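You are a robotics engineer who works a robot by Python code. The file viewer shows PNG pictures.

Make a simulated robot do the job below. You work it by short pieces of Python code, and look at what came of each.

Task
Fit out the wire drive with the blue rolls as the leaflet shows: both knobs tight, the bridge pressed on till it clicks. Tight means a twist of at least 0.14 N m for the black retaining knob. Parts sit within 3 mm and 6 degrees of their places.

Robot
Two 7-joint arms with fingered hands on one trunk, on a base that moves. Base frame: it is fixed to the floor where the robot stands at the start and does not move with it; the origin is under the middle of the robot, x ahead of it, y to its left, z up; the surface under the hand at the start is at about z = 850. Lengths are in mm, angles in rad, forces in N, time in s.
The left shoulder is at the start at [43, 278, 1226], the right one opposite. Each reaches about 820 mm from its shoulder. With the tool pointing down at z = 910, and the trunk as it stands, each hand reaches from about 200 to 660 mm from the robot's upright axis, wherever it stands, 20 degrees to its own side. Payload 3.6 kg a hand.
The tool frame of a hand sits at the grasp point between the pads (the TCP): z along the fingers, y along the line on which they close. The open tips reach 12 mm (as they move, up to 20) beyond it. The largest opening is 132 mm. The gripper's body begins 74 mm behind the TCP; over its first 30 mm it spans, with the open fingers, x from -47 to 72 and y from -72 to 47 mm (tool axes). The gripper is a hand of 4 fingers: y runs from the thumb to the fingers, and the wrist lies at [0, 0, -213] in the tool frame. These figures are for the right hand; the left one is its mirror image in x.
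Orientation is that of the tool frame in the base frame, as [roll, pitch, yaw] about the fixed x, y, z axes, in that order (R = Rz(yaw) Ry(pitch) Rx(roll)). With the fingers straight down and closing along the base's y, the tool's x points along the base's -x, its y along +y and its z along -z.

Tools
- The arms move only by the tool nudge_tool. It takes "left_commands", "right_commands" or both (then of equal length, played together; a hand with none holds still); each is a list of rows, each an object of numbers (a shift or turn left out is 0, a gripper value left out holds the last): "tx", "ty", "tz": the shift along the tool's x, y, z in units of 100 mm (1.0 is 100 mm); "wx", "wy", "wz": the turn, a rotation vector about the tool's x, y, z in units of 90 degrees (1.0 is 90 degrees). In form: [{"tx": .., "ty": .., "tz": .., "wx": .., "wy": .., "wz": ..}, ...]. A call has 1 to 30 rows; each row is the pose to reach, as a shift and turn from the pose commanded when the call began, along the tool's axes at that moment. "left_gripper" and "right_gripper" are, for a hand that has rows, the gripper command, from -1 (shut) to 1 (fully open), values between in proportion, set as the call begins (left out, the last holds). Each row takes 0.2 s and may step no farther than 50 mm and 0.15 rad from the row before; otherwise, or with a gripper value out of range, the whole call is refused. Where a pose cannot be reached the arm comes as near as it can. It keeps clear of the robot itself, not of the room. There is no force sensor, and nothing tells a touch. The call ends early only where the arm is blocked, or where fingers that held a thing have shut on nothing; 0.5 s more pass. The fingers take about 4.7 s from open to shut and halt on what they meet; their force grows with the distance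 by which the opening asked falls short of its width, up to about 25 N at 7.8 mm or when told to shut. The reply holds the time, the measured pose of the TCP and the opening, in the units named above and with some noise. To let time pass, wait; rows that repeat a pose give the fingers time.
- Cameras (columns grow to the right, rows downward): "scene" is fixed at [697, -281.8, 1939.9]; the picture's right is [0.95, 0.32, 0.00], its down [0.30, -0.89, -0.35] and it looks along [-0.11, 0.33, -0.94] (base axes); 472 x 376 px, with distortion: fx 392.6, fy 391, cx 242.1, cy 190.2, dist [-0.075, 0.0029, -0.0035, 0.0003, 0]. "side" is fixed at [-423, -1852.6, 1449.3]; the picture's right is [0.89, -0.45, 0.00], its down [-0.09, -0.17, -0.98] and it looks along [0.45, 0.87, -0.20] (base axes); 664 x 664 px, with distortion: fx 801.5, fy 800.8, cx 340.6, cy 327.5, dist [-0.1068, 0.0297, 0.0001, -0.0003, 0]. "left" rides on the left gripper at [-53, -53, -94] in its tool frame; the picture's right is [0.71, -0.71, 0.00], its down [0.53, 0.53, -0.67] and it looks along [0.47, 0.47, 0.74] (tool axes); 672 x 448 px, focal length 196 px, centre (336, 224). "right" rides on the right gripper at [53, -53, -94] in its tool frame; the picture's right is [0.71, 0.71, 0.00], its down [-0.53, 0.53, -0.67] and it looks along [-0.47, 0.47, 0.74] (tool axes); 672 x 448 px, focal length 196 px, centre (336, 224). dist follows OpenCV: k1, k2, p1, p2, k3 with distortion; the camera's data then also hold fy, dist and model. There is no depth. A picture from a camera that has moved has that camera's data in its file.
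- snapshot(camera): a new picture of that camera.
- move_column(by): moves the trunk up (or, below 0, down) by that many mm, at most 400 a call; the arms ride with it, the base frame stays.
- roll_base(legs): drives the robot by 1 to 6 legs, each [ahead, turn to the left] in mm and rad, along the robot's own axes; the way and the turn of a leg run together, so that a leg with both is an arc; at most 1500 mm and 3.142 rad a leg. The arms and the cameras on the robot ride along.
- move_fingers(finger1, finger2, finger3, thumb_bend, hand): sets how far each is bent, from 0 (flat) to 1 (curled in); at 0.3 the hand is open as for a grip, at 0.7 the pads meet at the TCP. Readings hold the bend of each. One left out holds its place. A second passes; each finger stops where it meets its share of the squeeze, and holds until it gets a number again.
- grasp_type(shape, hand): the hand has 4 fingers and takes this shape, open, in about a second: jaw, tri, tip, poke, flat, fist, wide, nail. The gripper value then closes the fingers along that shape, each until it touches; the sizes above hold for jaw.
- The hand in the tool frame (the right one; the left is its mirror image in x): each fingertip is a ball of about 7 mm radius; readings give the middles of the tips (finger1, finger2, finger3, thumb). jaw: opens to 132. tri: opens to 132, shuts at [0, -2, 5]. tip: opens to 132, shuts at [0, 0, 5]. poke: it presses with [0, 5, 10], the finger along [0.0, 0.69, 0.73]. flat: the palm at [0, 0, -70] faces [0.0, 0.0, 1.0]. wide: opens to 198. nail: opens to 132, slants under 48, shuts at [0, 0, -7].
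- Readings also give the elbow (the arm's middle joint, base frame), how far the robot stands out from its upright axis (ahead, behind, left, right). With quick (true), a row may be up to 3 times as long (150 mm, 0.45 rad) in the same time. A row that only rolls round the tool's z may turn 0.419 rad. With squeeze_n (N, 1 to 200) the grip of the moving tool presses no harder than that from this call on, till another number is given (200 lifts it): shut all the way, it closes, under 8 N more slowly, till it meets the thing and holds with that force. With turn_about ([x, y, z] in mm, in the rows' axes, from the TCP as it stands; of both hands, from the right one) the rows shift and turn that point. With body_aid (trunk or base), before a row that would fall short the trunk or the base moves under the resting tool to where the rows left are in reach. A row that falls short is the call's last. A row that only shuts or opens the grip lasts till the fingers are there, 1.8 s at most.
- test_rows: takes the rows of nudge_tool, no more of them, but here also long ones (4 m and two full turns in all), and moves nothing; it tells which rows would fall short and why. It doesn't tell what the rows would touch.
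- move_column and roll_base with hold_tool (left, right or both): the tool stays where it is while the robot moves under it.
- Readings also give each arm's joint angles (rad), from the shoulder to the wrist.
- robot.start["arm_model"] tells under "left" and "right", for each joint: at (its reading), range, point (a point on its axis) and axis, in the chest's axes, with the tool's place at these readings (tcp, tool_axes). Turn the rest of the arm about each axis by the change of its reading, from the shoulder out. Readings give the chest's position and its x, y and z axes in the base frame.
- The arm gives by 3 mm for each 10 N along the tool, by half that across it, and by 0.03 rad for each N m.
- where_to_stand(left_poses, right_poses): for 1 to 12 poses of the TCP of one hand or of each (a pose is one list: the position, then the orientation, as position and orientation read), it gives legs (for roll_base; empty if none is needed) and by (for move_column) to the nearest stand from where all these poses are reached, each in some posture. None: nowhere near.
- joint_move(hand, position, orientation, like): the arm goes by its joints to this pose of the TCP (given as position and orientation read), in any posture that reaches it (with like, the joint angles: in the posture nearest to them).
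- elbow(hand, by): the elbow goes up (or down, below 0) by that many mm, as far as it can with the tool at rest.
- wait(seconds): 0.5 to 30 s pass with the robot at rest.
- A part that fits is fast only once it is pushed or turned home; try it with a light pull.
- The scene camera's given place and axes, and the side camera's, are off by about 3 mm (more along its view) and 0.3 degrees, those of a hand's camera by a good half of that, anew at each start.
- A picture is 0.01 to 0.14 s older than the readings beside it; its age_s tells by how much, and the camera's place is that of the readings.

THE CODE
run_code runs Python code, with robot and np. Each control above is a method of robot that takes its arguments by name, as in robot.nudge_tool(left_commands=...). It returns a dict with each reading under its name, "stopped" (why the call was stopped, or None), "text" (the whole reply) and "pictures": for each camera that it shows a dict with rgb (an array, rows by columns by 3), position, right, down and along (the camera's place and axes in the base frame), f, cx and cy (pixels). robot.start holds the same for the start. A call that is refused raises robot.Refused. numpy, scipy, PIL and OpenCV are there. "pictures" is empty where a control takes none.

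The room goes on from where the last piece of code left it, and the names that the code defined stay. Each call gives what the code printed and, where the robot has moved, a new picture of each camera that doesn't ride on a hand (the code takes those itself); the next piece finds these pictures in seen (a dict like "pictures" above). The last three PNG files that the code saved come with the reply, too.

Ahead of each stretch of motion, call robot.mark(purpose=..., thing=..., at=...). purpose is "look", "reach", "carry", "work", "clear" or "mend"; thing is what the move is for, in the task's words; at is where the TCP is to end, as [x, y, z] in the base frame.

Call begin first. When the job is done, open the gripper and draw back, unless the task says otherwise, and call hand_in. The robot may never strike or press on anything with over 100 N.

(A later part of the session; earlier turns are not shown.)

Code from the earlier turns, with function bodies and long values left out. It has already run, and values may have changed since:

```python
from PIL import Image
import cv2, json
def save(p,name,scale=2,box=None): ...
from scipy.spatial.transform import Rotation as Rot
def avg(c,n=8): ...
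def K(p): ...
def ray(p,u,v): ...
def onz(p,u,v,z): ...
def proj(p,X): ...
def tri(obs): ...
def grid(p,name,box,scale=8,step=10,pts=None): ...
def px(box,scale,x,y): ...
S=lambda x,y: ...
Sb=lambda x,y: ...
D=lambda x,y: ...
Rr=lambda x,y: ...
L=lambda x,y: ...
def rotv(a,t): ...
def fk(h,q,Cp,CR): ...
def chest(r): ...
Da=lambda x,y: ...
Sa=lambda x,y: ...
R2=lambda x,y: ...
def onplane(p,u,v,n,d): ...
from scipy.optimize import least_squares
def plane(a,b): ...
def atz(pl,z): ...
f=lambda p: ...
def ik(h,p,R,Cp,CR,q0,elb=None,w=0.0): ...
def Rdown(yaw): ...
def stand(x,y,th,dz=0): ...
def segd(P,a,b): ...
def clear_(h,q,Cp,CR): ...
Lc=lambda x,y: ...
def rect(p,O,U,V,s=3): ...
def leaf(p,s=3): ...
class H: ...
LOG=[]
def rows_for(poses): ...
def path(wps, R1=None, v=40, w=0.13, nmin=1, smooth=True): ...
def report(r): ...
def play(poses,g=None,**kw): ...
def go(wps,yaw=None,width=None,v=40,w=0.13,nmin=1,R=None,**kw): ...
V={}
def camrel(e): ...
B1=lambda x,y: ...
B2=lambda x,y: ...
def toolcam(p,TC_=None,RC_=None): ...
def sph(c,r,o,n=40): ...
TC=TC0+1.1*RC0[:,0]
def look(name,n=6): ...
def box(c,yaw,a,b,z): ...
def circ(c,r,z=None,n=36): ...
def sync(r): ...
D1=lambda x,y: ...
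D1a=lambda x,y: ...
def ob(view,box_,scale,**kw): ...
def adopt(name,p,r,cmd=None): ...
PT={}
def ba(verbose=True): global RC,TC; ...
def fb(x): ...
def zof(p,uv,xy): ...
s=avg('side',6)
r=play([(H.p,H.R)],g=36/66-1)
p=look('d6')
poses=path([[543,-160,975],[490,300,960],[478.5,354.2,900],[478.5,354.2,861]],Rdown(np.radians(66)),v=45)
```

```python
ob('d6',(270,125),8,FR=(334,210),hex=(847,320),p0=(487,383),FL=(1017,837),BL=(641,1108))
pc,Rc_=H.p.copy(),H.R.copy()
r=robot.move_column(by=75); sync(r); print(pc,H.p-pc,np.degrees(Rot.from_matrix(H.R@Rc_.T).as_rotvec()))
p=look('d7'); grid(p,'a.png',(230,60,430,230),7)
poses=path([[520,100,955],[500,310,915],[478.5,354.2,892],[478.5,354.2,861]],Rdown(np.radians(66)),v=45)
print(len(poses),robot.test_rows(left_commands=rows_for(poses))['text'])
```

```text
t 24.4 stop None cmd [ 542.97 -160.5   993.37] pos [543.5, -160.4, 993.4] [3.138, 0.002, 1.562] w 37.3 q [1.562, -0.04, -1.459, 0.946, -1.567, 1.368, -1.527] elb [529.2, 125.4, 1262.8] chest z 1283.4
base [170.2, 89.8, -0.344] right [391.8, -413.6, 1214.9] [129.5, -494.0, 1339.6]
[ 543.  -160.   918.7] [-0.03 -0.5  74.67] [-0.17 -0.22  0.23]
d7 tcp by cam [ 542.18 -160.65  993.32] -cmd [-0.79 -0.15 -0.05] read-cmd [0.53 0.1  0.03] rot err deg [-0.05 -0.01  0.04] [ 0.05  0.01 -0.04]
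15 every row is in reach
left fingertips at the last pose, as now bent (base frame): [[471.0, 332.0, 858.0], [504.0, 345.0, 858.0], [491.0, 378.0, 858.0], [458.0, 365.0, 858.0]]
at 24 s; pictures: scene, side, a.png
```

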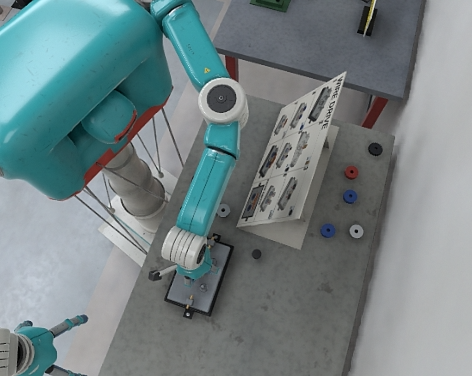

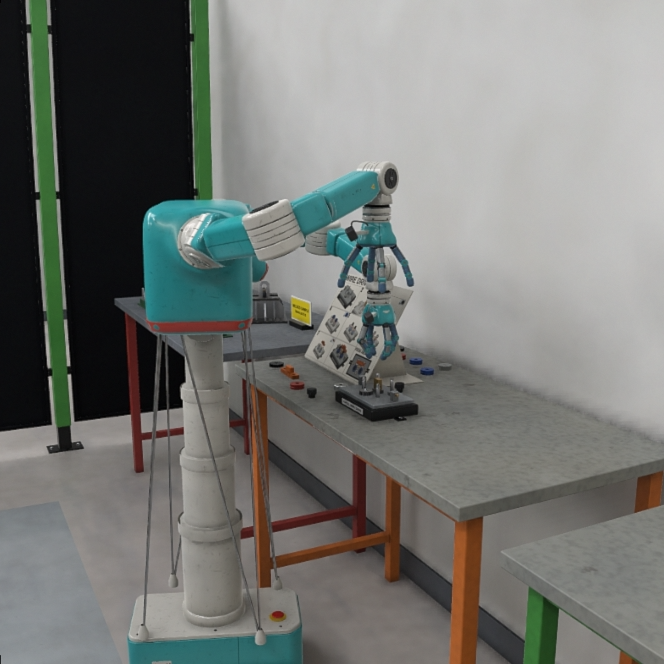

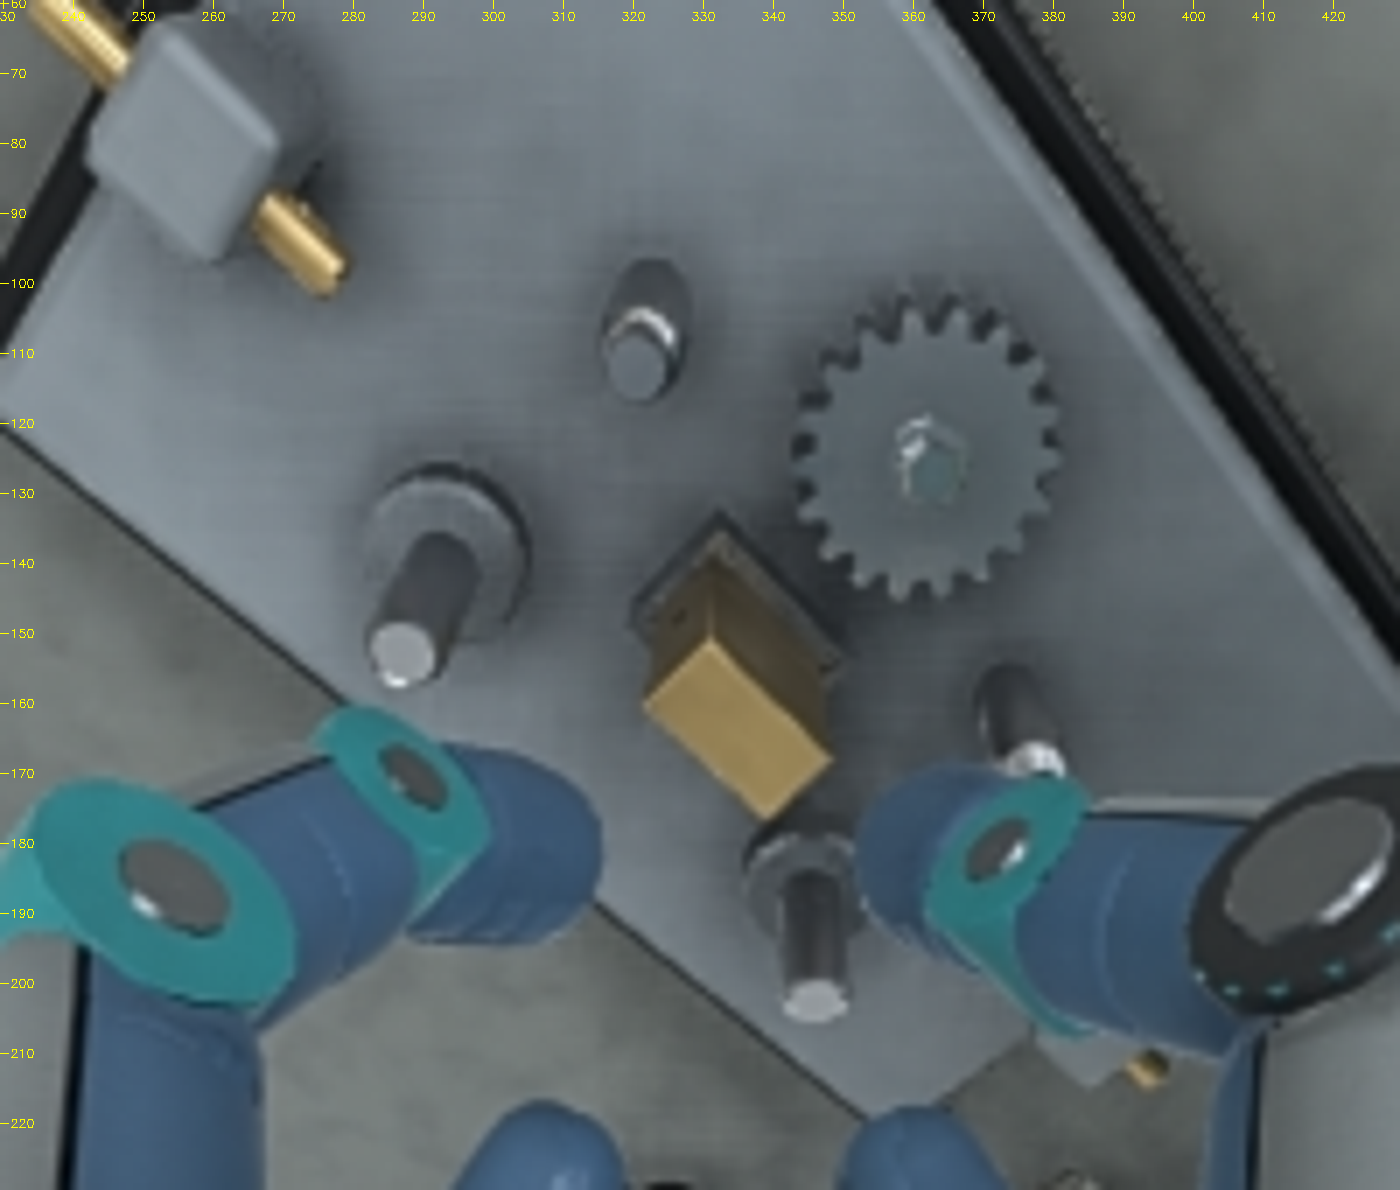

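```python
import time
ob('d7',(230,60),7,FR=(636,366),BR=(402,654),BL=(815,1001),hex=(932,470),p0=(718,531))
ba(False)
KEY='left fingertips at the last pose, as now bent (base frame)'
def calib(n=10):
    rng=np.random.default_rng(1); D_=[]
    for i in range(n):
        t=rng.normal(size=3); t*= (1500 if i%2 else 30)/np.linalg.norm(t); w=np.array([0,0,rng.uniform(-3,3)]) if i%3 else rng.normal(size=3)*1.2
        a=robot.test_rows(left_commands=[dict(zip(['tx','ty','tz','wx','wy','wz'],map(float,np.r_[t/100,w/(np.pi/2)])))])
        D_.append((t,Rot.from_rotvec(w).as_matrix(),np.mean(a[KEY],0)))
    c0=np.mean(H.r['left_fingertips'],0)
    def f(x):
        R=Rot.from_rotvec(x[3:6]).as_matrix()@H.R
        return np.r_[np.concatenate([H.p+x[:3]+R@(t+Q@x[6:])-m for t,Q,m in D_])/0.2,(x[6:]-c0)/0.4]
    o=least_squares(f,np.r_[np.zeros(6),c0],x_scale='jac')
    print('calib',o.x[:3],np.degrees(o.x[3:6]),o.x[6:],'rms',np.sqrt((o.fun**2).mean())*0.2)
    H.p=H.p+o.x[:3]; H.R=Rot.from_rotvec(o.x[3:6]).as_matrix()@H.R
t0=time.time(); calib(); print(time.time()-t0,H.p,np.degrees(Rot.from_matrix(H.R@Rc_.T).as_rotvec()))
def top(p,c,z,half=30,s=10):
    # top view: picture up = +x, picture left = +y
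    return rect(p,[c[0]+half,c[1]+half,z],[0,-2*half,0],[-2*half,0,0],s)
def teeth(p,c,z,rs,N):
    t=np.linspace(0,2*np.pi,720,endpoint=False); g=p['rgb'].astype(np.float32).mean(2); v=0
    for r_ in rs:
        uv=proj(p,circ(c,r_,z,720)).astype(np.float32); v=v+cv2.remap(g,uv[None,:,0],uv[None,:,1],cv2.INTER_CUBIC)[0]
    F=np.fft.rfft(v)/len(rs)/360
    return [(k,round(abs(F[k]),1),round(float(np.degrees(-np.angle(F[k]))/k),1)) for k in N]
print(teeth(V['d2'],PT['hex'],896.5,[16.5,17.2],range(18,23)))
print(teeth(V['s1'],PT['g1'],856.5,[19.5,20.5],range(22,29)))
Image.fromarray(np.hstack([top(V['d2'],PT['hex'],896.5),top(V['s1'],PT['g1'],856.5)])).save('a.png')
```

```text
TC [-52.81 -53.55 -94.44] rot [ 0.18  0.02 -0.27] rms 0.23531077851519624
  bad d2 p3 [-0.48  1.03]
calib [ 0.46  0.07 -0.27] [ 0.24  0.11 -0.24] [-0.04 -0.07  4.96] rms 0.15450503281130332
4.33610200881958 [ 543.43 -160.43  993.1 ] [ 0.07 -0.11 -0.01]
[(18, np.float32(39.3), -3.3), (19, np.float32(26.1), -8.0), (20, np.float32(6.6), 5.6), (21, np.float32(1.9), -1.6), (22, np.float32(1.2), 5.2)]
[(22, np.float32(1.7), 7.0), (23, np.float32(9.7), 3.4), (24, np.float32(2.1), 6.9), (25, np.float32(5.1), -3.9), (26, np.float32(2.4), -0.9), (27, np.float32(1.3), 2.3), (28, np.float32(0.6), 5.9)]
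at 24 s; pictures: scene, side, a.png
```

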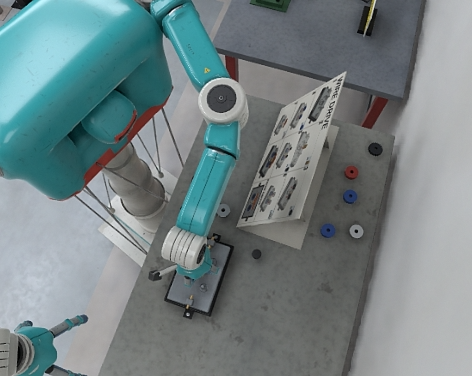

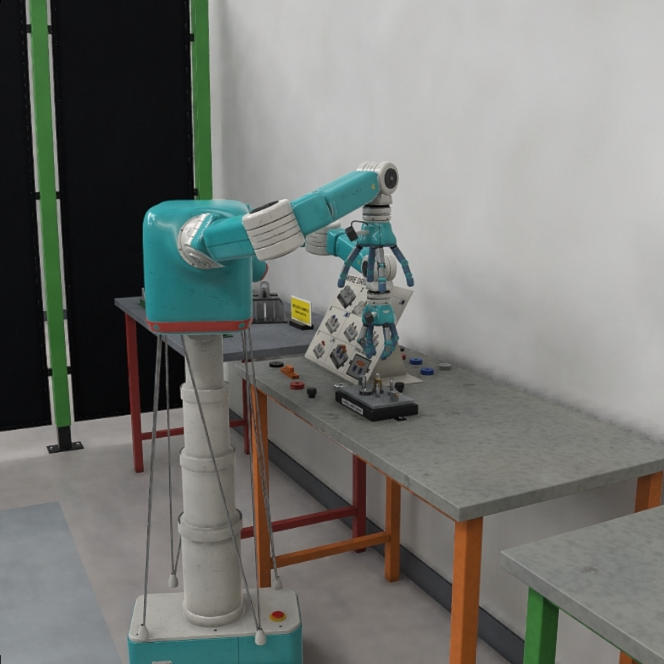

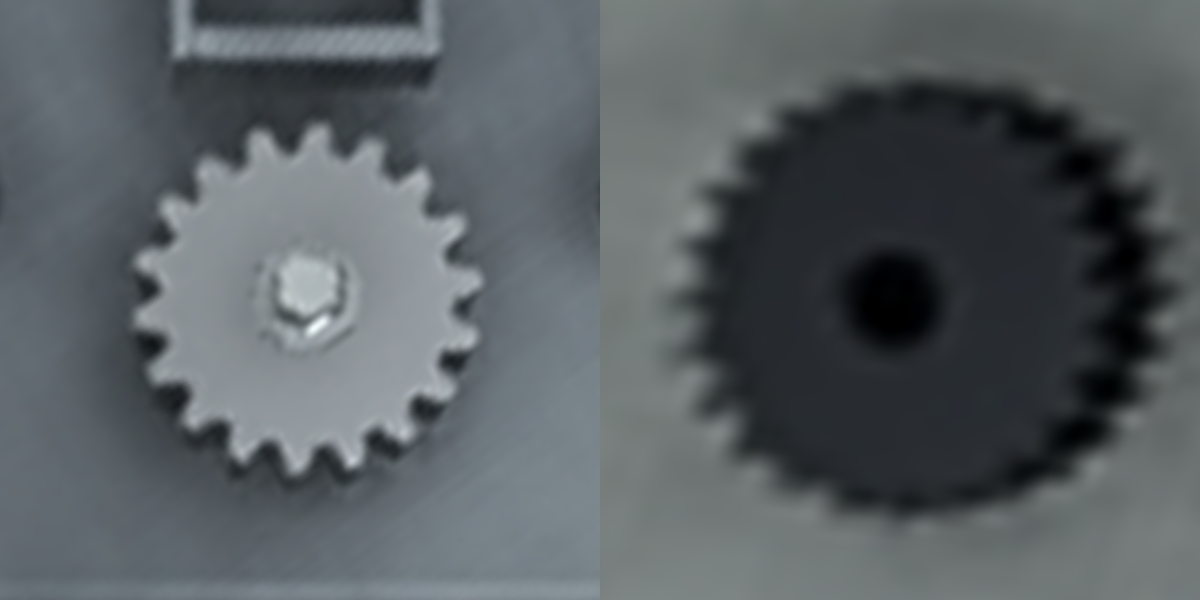

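```python
robot.mark(purpose='reach',thing='black gear',at=[478.5,354,861])
r=go([[520,100,955],[500,310,915],[478.5,354.2,888]],yaw=66,width=64,v=45)
p=look('g1'); grid(p,'a.png',(270,130,400,260),9)
Image.fromarray(top(p,PT['g1'],856.8,35,12)).save('b.png'); print(r['left_fingertips'])
```

```text
t 28.3 stop None cmd [478.5 354.2 888. ] pos [477.4, 353.5, 888.1] [-3.139, 0.001, 1.154] w 64.0 q [1.054, 1.449, -1.99, 2.438, -2.41, 0.923, -1.726] elb [515.6, 570.4, 1292.9] chest z 1283.1
g1 tcp by cam [477.29 352.94 887.38] -cmd [-1.21 -1.26 -0.62] read-cmd [-1.1 -0.7  0.1] rot err deg [-0.07  0.15  0.07] [0.01 0.16 0.12]
[[-38.5, -0.1, 5.8], [-0.4, 39.8, 4.5], [38.8, -0.2, 5.3], [0.0, -39.4, 5.7]]
at 28 s; pictures: scene, side, a.png, b.png
```

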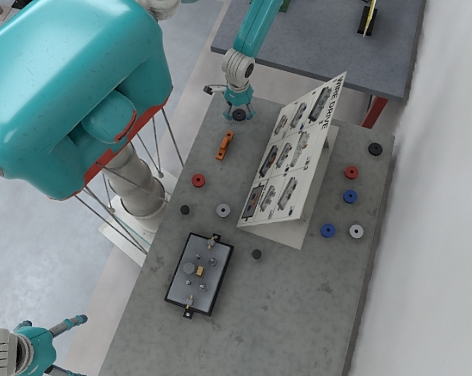

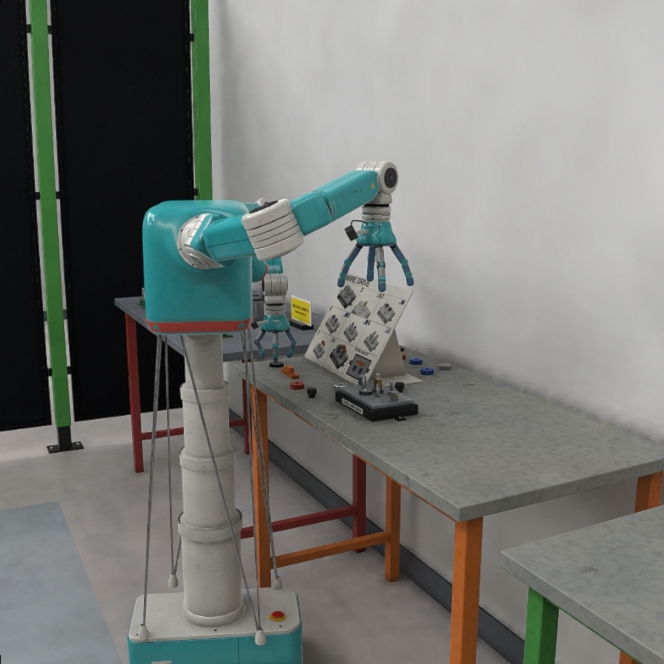

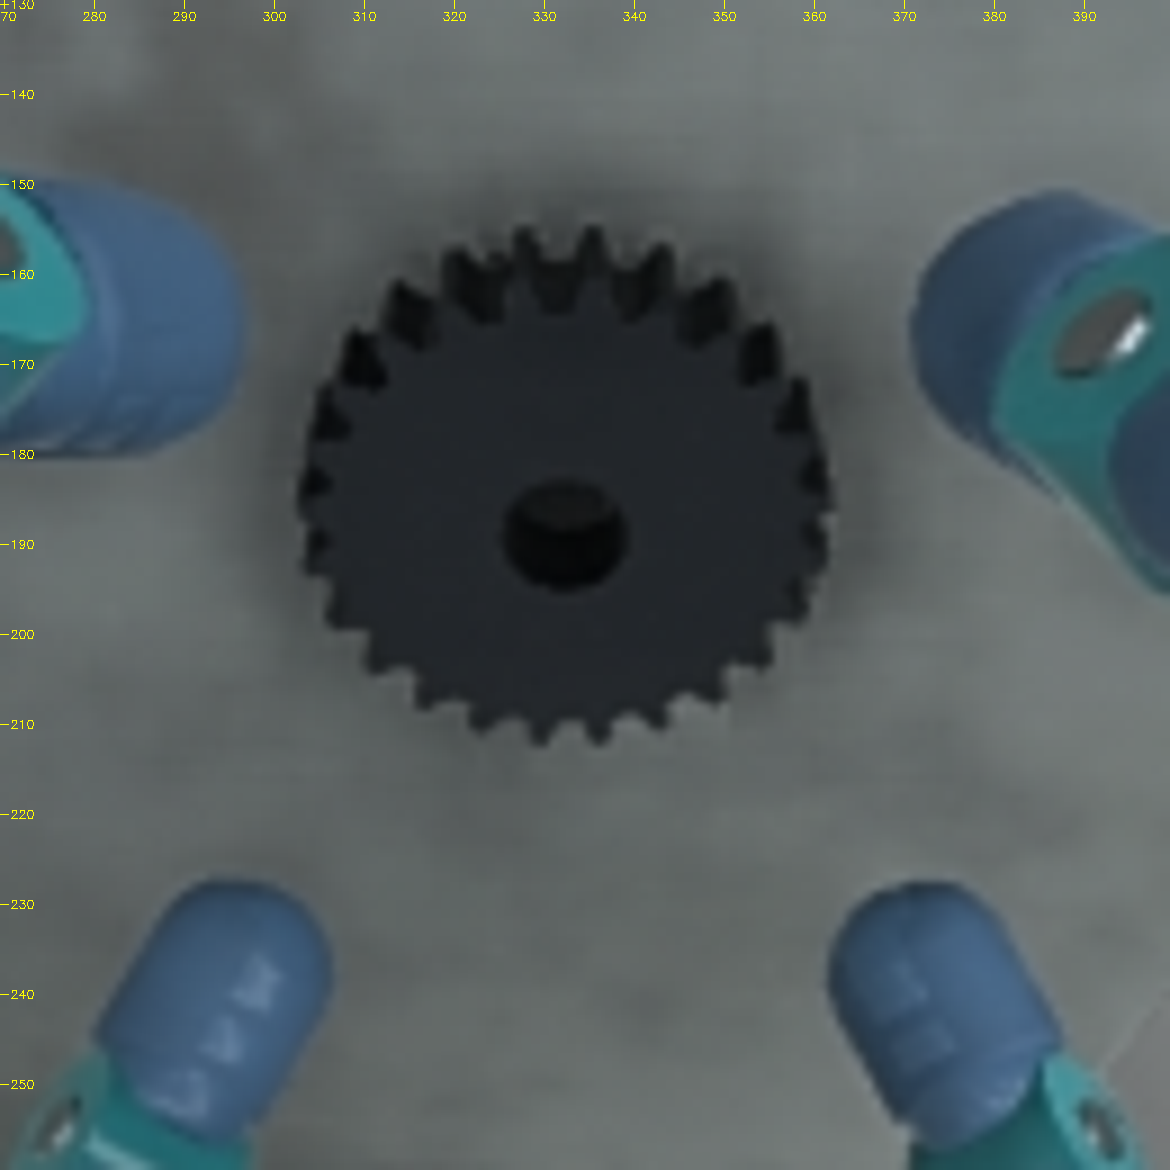

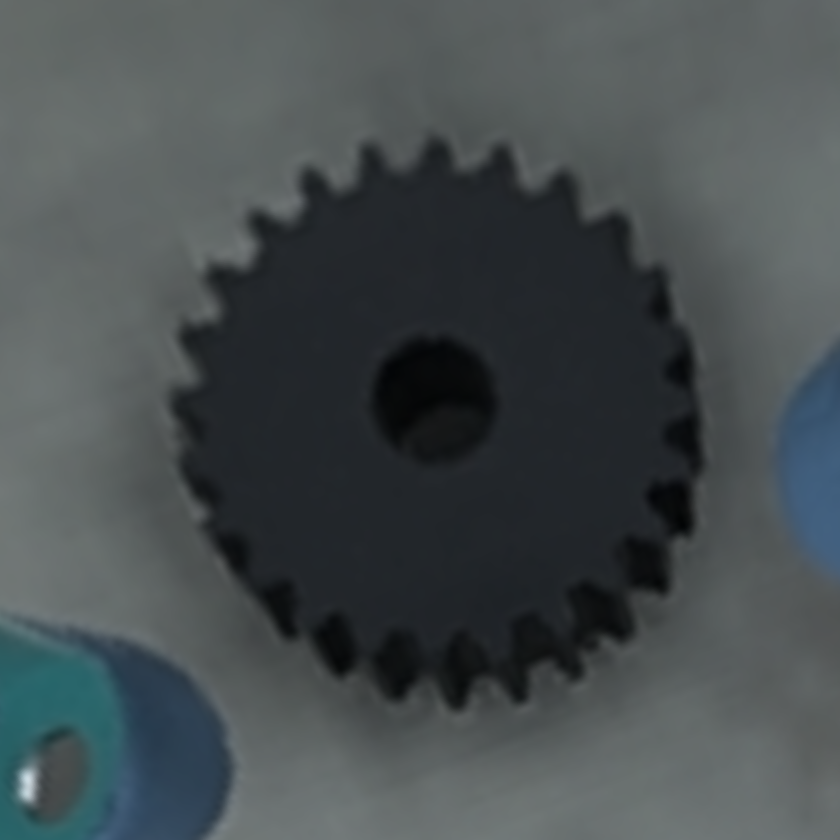

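```python
ob('g1',(270,130),9,g1=(565,536)); ba(False)
p=V['g1']; print(PT['g1'],p['ptb'],H.p)
def fitcirc(p,c,r0,z,sign=0,w=1.8,ang=(0,360),ch=None,fixr=False,it=3,N=90):
    # edge fit of a level circle at height z; sign +1: brighter outside
    g=p['rgb'].astype(np.float32); g=g.mean(2) if ch is None else g@np.array(ch,np.float32)
    c=np.array(c[:2],float); r_=r0
    for k in range(it):
        t=np.radians(np.linspace(*ang,N,endpoint=False)); d=np.linspace(-w,w,41)
        X=np.stack([c[0]+(r_+d[None])*np.cos(t[:,None]),c[1]+(r_+d[None])*np.sin(t[:,None]),np.full((N,41),z)],-1)
        uv=proj(p,X.reshape(-1,3)).reshape(N,41,2)
        from scipy.ndimage import map_coordinates,gaussian_filter1d
        v=map_coordinates(g,[uv[...,1],uv[...,0]],order=3)
        dv=gaussian_filter1d(v,2,axis=1,order=1,mode='nearest'); dv=np.abs(dv) if sign==0 else dv*sign
        j=dv.argmax(1); s=dv.max(1); E=X[np.arange(N),j,:2]; ok=(j>1)&(j<39)&(s>0.25*np.median(s))
        o=least_squares(lambda x:np.linalg.norm(E[ok]-x[:2],axis=1)-(r0 if fixr else x[2]),np.r_[c,r_],loss='cauchy',f_scale=0.2)
        c=o.x[:2]; r_=r0 if fixr else o.x[2]
    return np.r_[c,z],round(r_,2),round(float(np.median(np.abs(o.fun))),2),int(ok.sum())
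for z in (855,857): print(fitcirc(p,PT['g1'],5.1,z,1))
a=onz(p,*px((270,130),9,593,226),848.8); print('tooth foot',a,np.linalg.norm(a[:2]-PT['g1'][:2]))
a=onz(p,*px((270,130),9,599,746),PT['g1'][2]); print('far tooth',a,np.linalg.norm(a[:2]-PT['g1'][:2]))
```

```text
TC [-52.94 -53.62 -94.53] rot [ 0.2   0.07 -0.24] rms 0.23260017979341113
  bad d2 p3 [-0.48  1.03]
[479.05 352.86 858.01] [476.93 353.22 887.51] [478.5 354.2 888. ]
(array([480.89, 353.46, 855.  ]), np.float64(5.29), 0.08, 90)
(array([479.72, 353.04, 857.  ]), np.float64(5.21), 0.08, 90)
tooth foot [457.72 347.01 848.8 ] 22.118965186454083
far tooth [498.49 363.46 858.01] 22.139969649268288
at 28 s; pictures: none, as the robot has not moved
```

```python
r=go([480.3,353.6,861.5],yaw=67.4,v=14)
p=look('g2'); grid(p,'b.png',(270,140,400,270),7); print(r['left_fingertips'],fitcirc(p,PT['g1'],5.15,857.6,1,w=3))
r=play([(H.p,H.R)],g=-1,squeeze_n=10)
print(r['left_fingertips'],r['left_bend'])
p=look('g3'); grid(p,'a.png',(270,140,400,270),9); print(fitcirc(p,PT['g1'],5.15,857.6,1,w=3))
```

```text
t 29.3 stop None cmd [480.3 353.6 861.5] pos [478.9, 351.9, 863.0] [-3.141, 0.0, 1.174] w 64.6 q [0.993, 1.388, -1.977, 2.363, -2.456, 0.895, -1.684] elb [522.2, 563.1, 1273.5] chest z 1283.4
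g2 tcp by cam [478.5  354.26 861.8 ] -cmd [-1.8   0.66  0.3 ] read-cmd [-1.4 -1.7  1.5] rot err deg [-0.21  0.24 -0.21] [ 0.01  0.03 -0.13]
[[-37.5, 0.6, 4.6], [0.2, 37.9, 4.8], [38.8, -0.2, 5.3], [0.0, -39.4, 5.7]] (array([479.42, 354.65, 857.6 ]), np.float64(5.17), 0.01, 90)
t 31.4 stop None cmd [480.3 353.6 861.5] pos [478.9, 352.1, 862.5] [-3.141, 0.0, 1.174] w 39.5 q [0.993, 1.386, -1.977, 2.361, -2.456, 0.895, -1.684] elb [522.2, 563.1, 1273.5] chest z 1283.3
[[-24.7, -0.3, 5.4], [0.2, 27.8, 5.5], [26.7, 0.6, 4.1], [-0.2, -22.7, 4.9]] [0.59, 0.57, 0.59, 0.59]
g3 tcp by cam [478.58 354.38 861.39] -cmd [-1.72  0.78 -0.11] read-cmd [-1.4 -1.5  1. ] rot err deg [-0.22  0.25 -0.18] [ 0.01  0.03 -0.13]
(array([481.74, 353.81, 857.6 ]), np.float64(5.15), 0.01, 90)
at 31 s; pictures: scene, side, b.png, a.png
```

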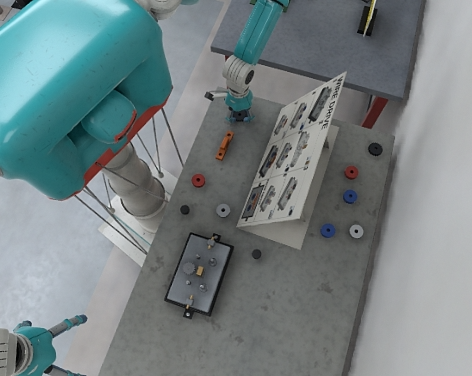

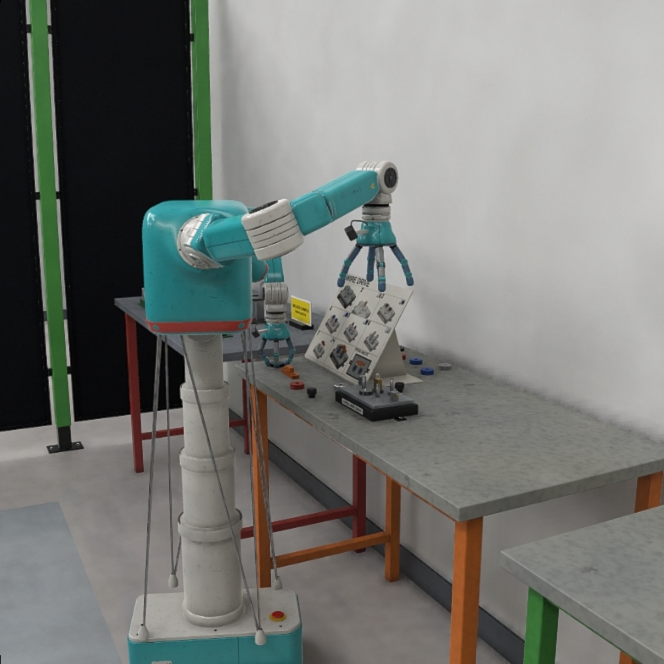

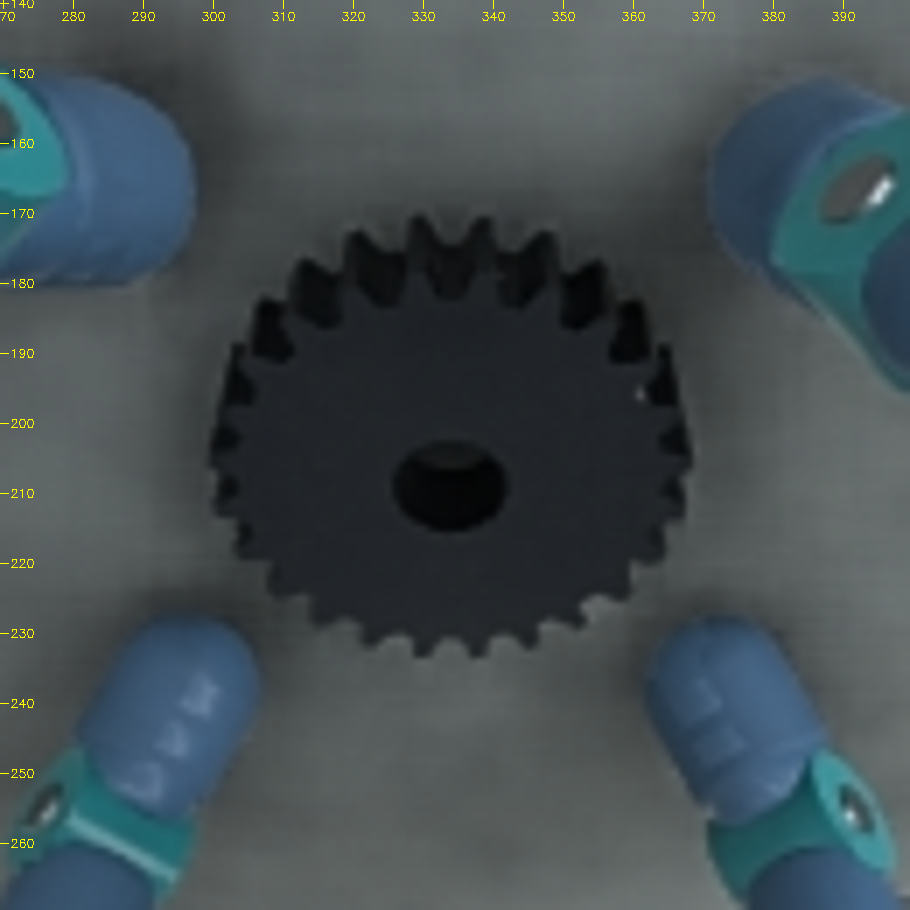

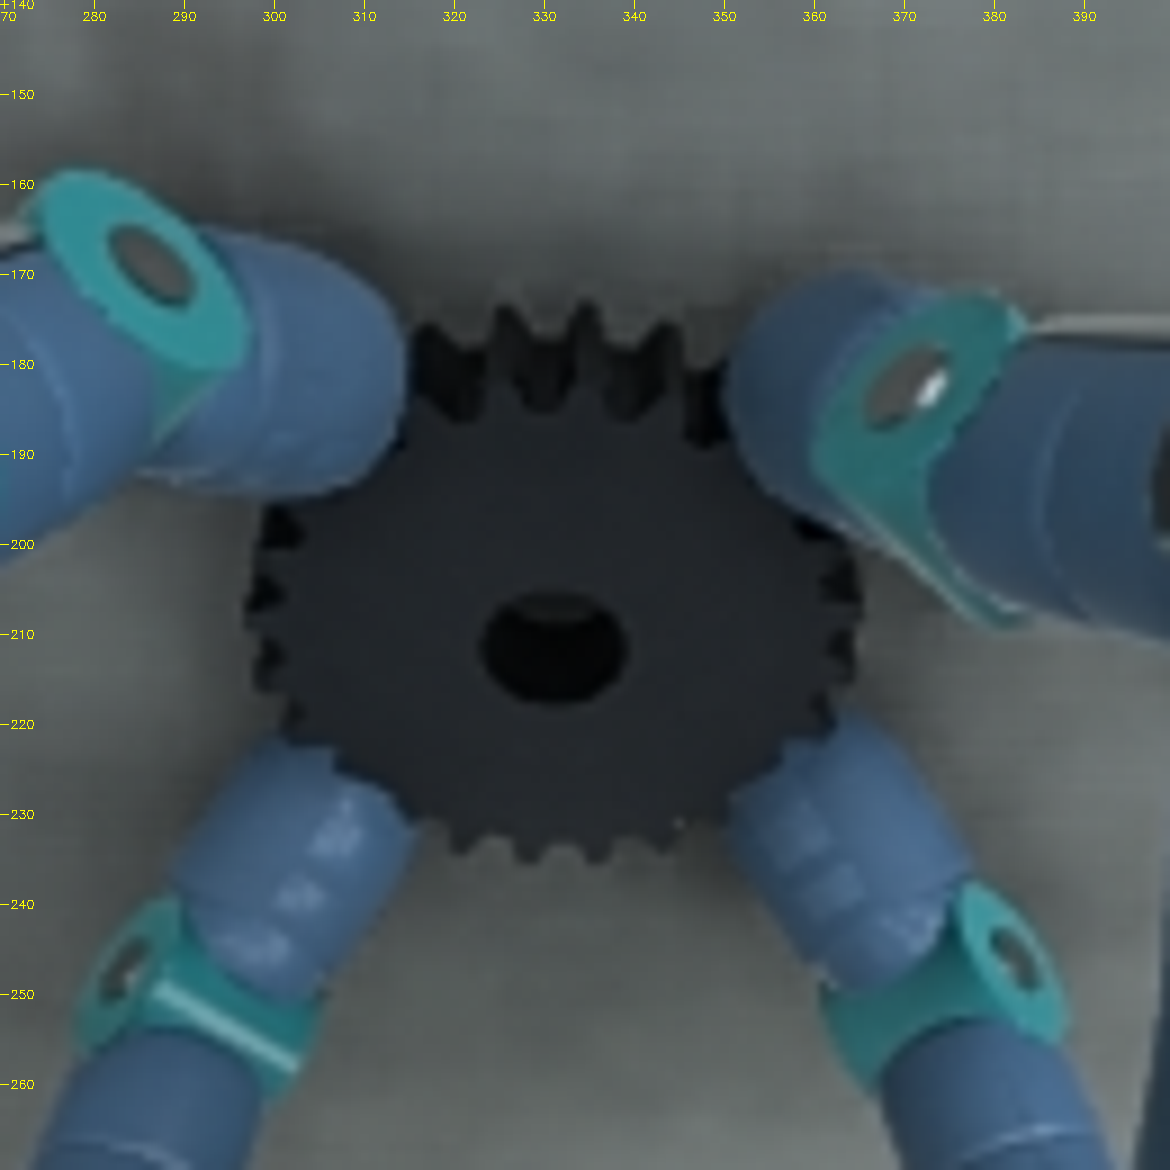

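```python
robot.mark(purpose='carry',thing='black gear',at=[522,-124,918])
r=go([482,349,890],yaw=66,v=14)
p=look('g4'); print(r['left_fingertips'])
save(np.hstack([V['g3']['rgb'][140:270,270:400],p['rgb'][140:270,270:400]]),'a.png',6)
for n in ('g3','g4'): print(fitcirc(toolcam(V[n]),[1,3],5.15,4,0,w=2.5))
```

```text
t 32.4 stop None cmd [482. 349. 890.] pos [481.4, 349.0, 890.2] [-3.139, 0.005, 1.153] w 38.9 q [1.091, 1.436, -2.007, 2.436, -2.388, 0.92, -1.723] elb [519.5, 564.3, 1295.6] chest z 1282.4
g4 tcp by cam [480.24 349.25 891.45] -cmd [-1.76  0.25  1.45] read-cmd [-0.6  0.   0.2] rot err deg [-0.17  0.31  0.06] [-0.2   0.25  0.06]
[[-24.7, -0.3, 5.4], [0.2, 27.8, 5.5], [26.7, 0.6, 4.1], [-0.2, -22.7, 4.9]]
(array([0.83, 3.28, 4.  ]), np.float64(5.17), 0.12, 90)
(array([0.77, 3.25, 4.  ]), np.float64(5.25), 0.11, 90)
at 32 s; pictures: scene, side, a.png
```

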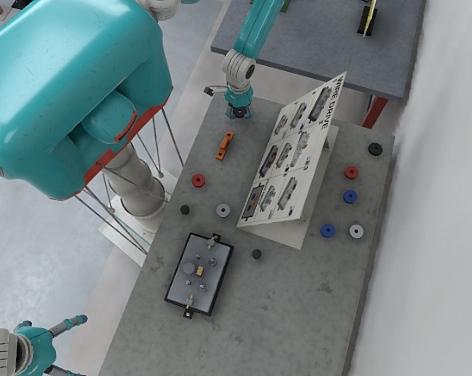

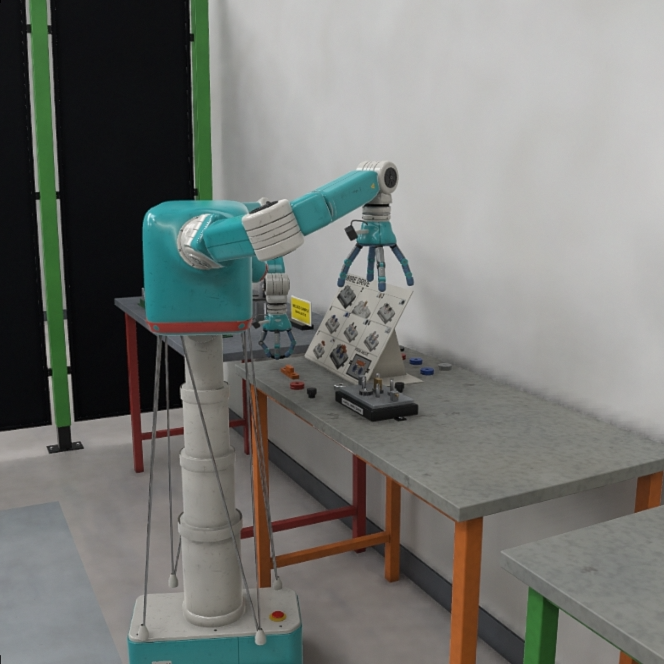

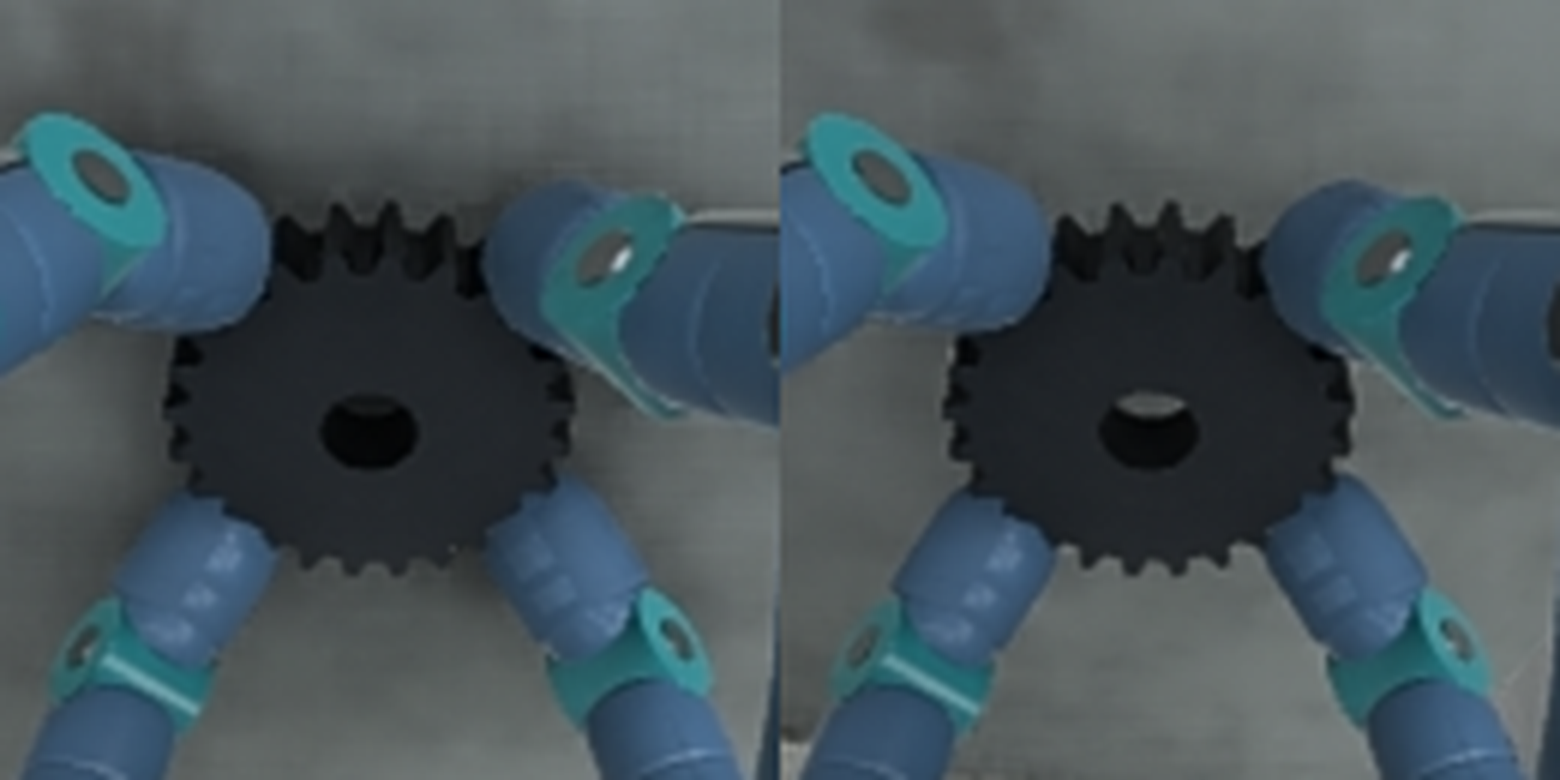

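```python
def over(xy,hole,yaw,z):
    R=Rdown(np.radians(yaw)); return np.r_[np.array(xy[:2])-(R@np.r_[hole[:2],0])[:2],z]
hole=np.array([0.8,3.2,4])
t=over(PT['FL'],hole,66,938); print(PT['FL'],t)
r=go([[503,305,915],[520,80,960],t+[0,5,24],t],yaw=66,v=40)
p=look('e1')
DR=['FL','FR','BL','BR','hex','cFL','cBR','boltL','p0','p1','p2','p3']
grid(p,'a.png',(170,50,500,290),5,pts=[PT[k] for k in DR]); print(fitcirc(toolcam(p),hole,5.15,4,0,w=2.5))
```

```text
[ 522.6  -123.54  921.13] [ 519.36 -122.96  938.  ]
t 35.9 stop None cmd [ 519.36 -122.96  938.  ] pos [519.7, -122.5, 937.3] [-3.138, 0.003, 1.153] w 38.8 q [1.461, 0.045, -1.562, 1.178, -1.639, 1.265, -1.791] elb [546.0, 153.6, 1240.1] chest z 1285.6
e1 tcp by cam [ 518.42 -122.21  935.85] -cmd [-0.94  0.76 -2.15] read-cmd [ 0.34  0.46 -0.7 ] rot err deg [-0.01  0.45  0.04] [-0.07  0.26  0.06]
(array([0.78, 3.07, 4.  ]), np.float64(5.16), 0.01, 90)
at 36 s; pictures: scene, side, a.png
```

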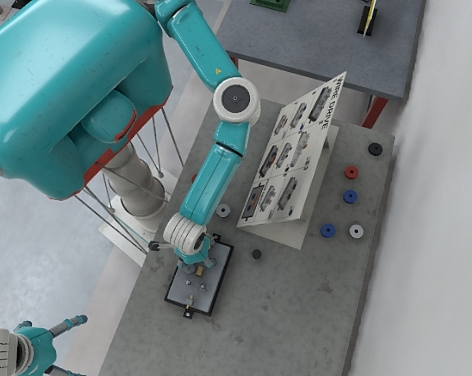

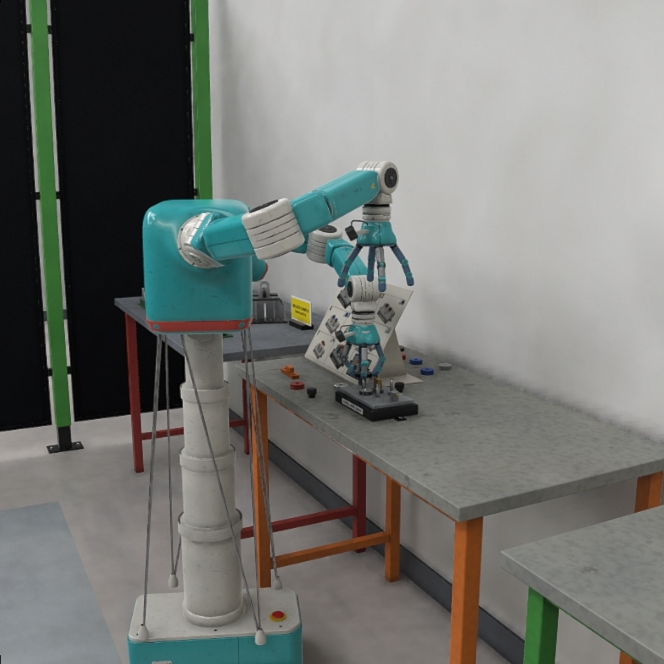

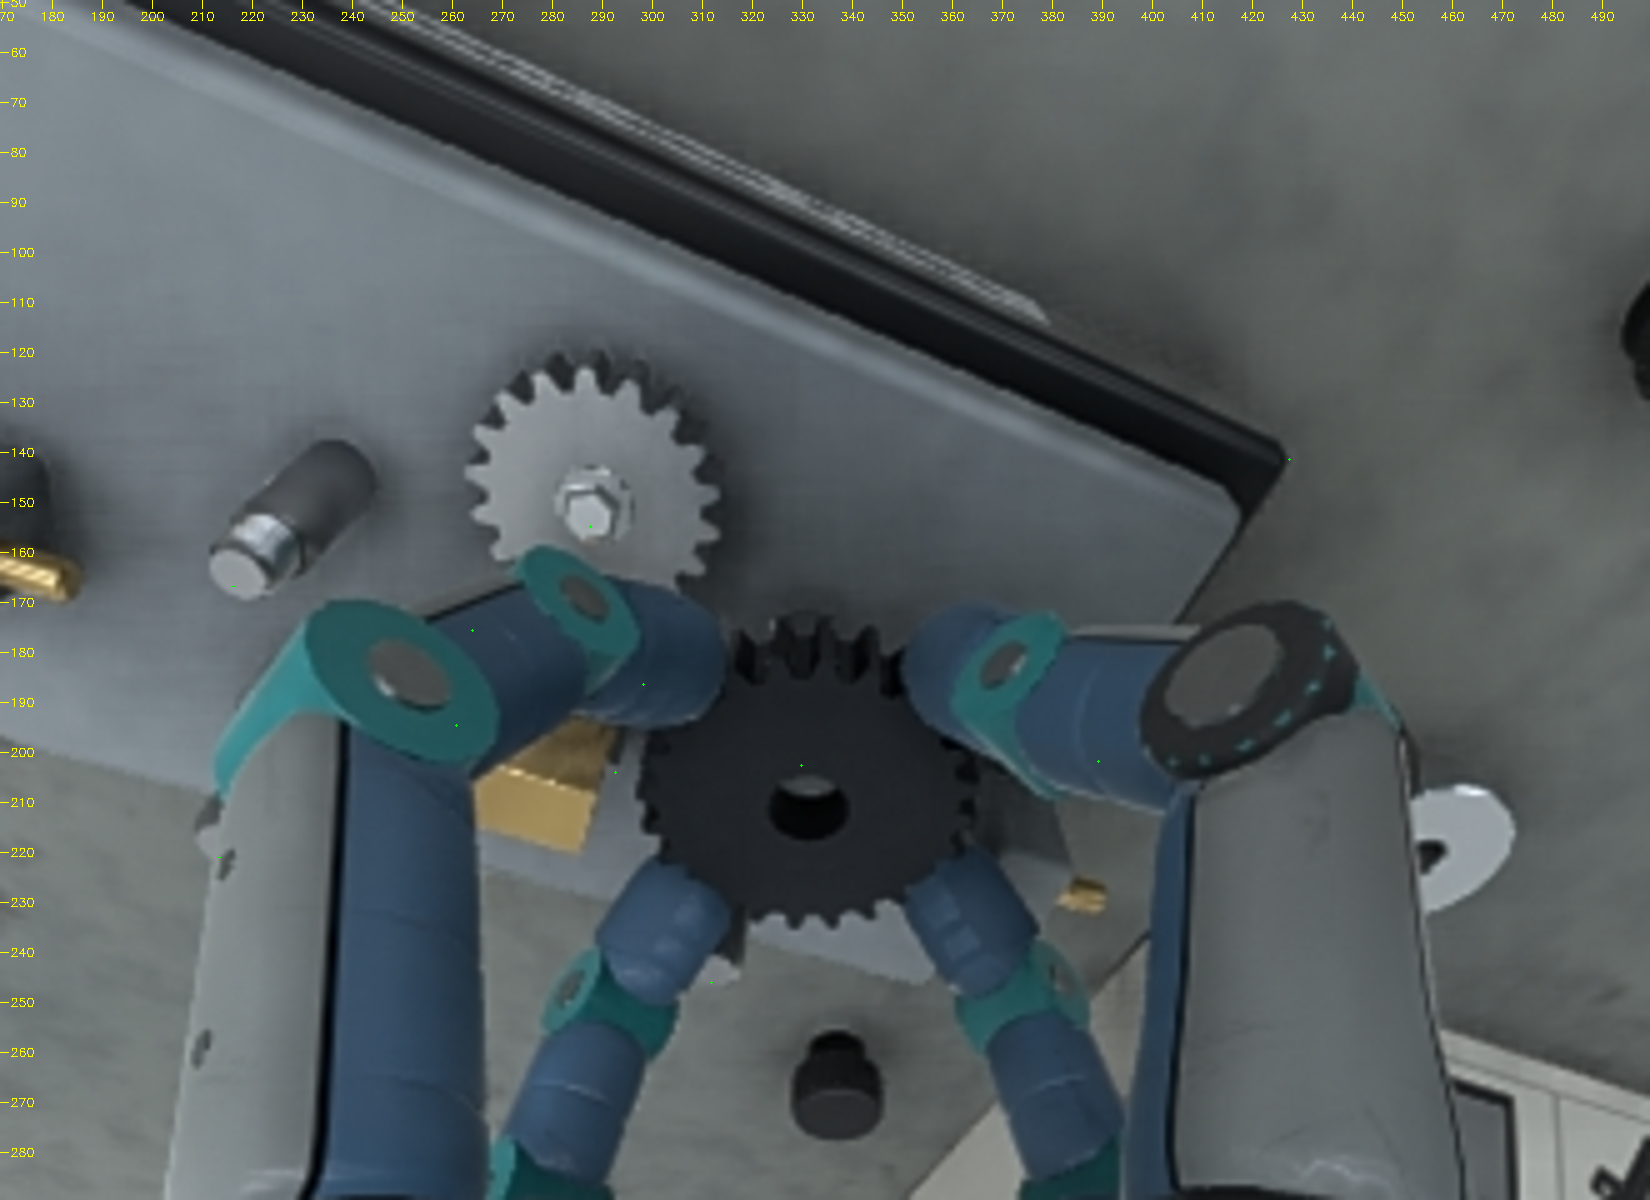

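```python
ob('e1',(170,50),5,FR=(240,573),hex=(589,514),cFL=(1288,454),knob2=(837,1114),BL=(715,971))
ba(False); p=V['e1']
hole=np.array([0.78,3.07,4]); hb=p['ptb']+p['Rtb']@(hole+[0,0,9]); print(p['ptb'],H.p,'hole bottom',hb,'stud',PT['FL'],PT['FR'],PT['knob2'])
```

```text
TC [-52.89 -53.72 -94.62] rot [ 0.17  0.02 -0.23] rms 0.24249284918373287
  bad d2 p3 [-0.47  1.06]
  bad d3 i0 [-0.04 -0.92]
[ 519.19 -122.09  937.26] [ 519.36 -122.96  938.  ] hole bottom [ 522.22 -122.63  924.24] stud [ 522.65 -123.53  920.77] [ 522.47 -195.51  920.77] [668.11 -60.38 870.13]
at 36 s; pictures: none, as the robot has not moved
```

```python
c=H.p+[0.4,-0.9,0]
r=play([(c+[0,0,-dz],H.R) for dz in (1.5,4.5,8,11.5)])
p=look('e2'); grid(p,'a.png',(190,120,440,290),6,pts=[PT[k] for k in DR]); print(fitcirc(toolcam(p),hole,5.15,4,0,w=1.2))
```

```text
t 37.2 stop None cmd [ 519.76 -123.86  926.5 ] pos [520.3, -125.3, 927.0] [-3.139, 0.005, 1.153] w 38.8 q [1.443, 0.024, -1.574, 1.143, -1.649, 1.25, -1.803] elb [541.9, 151.2, 1233.4] chest z 1285.6
e2 tcp by cam [ 519.48 -124.18  925.49] -cmd [-0.28 -0.32 -1.01] read-cmd [ 0.54 -1.44  0.5 ] rot err deg [-0.12  0.29  0.05] [-0.2   0.25  0.06]
(array([0.5 , 3.84, 4.  ]), np.float64(4.53), 0.2, 90)
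at 37 s; pictures: scene, side, a.png
```

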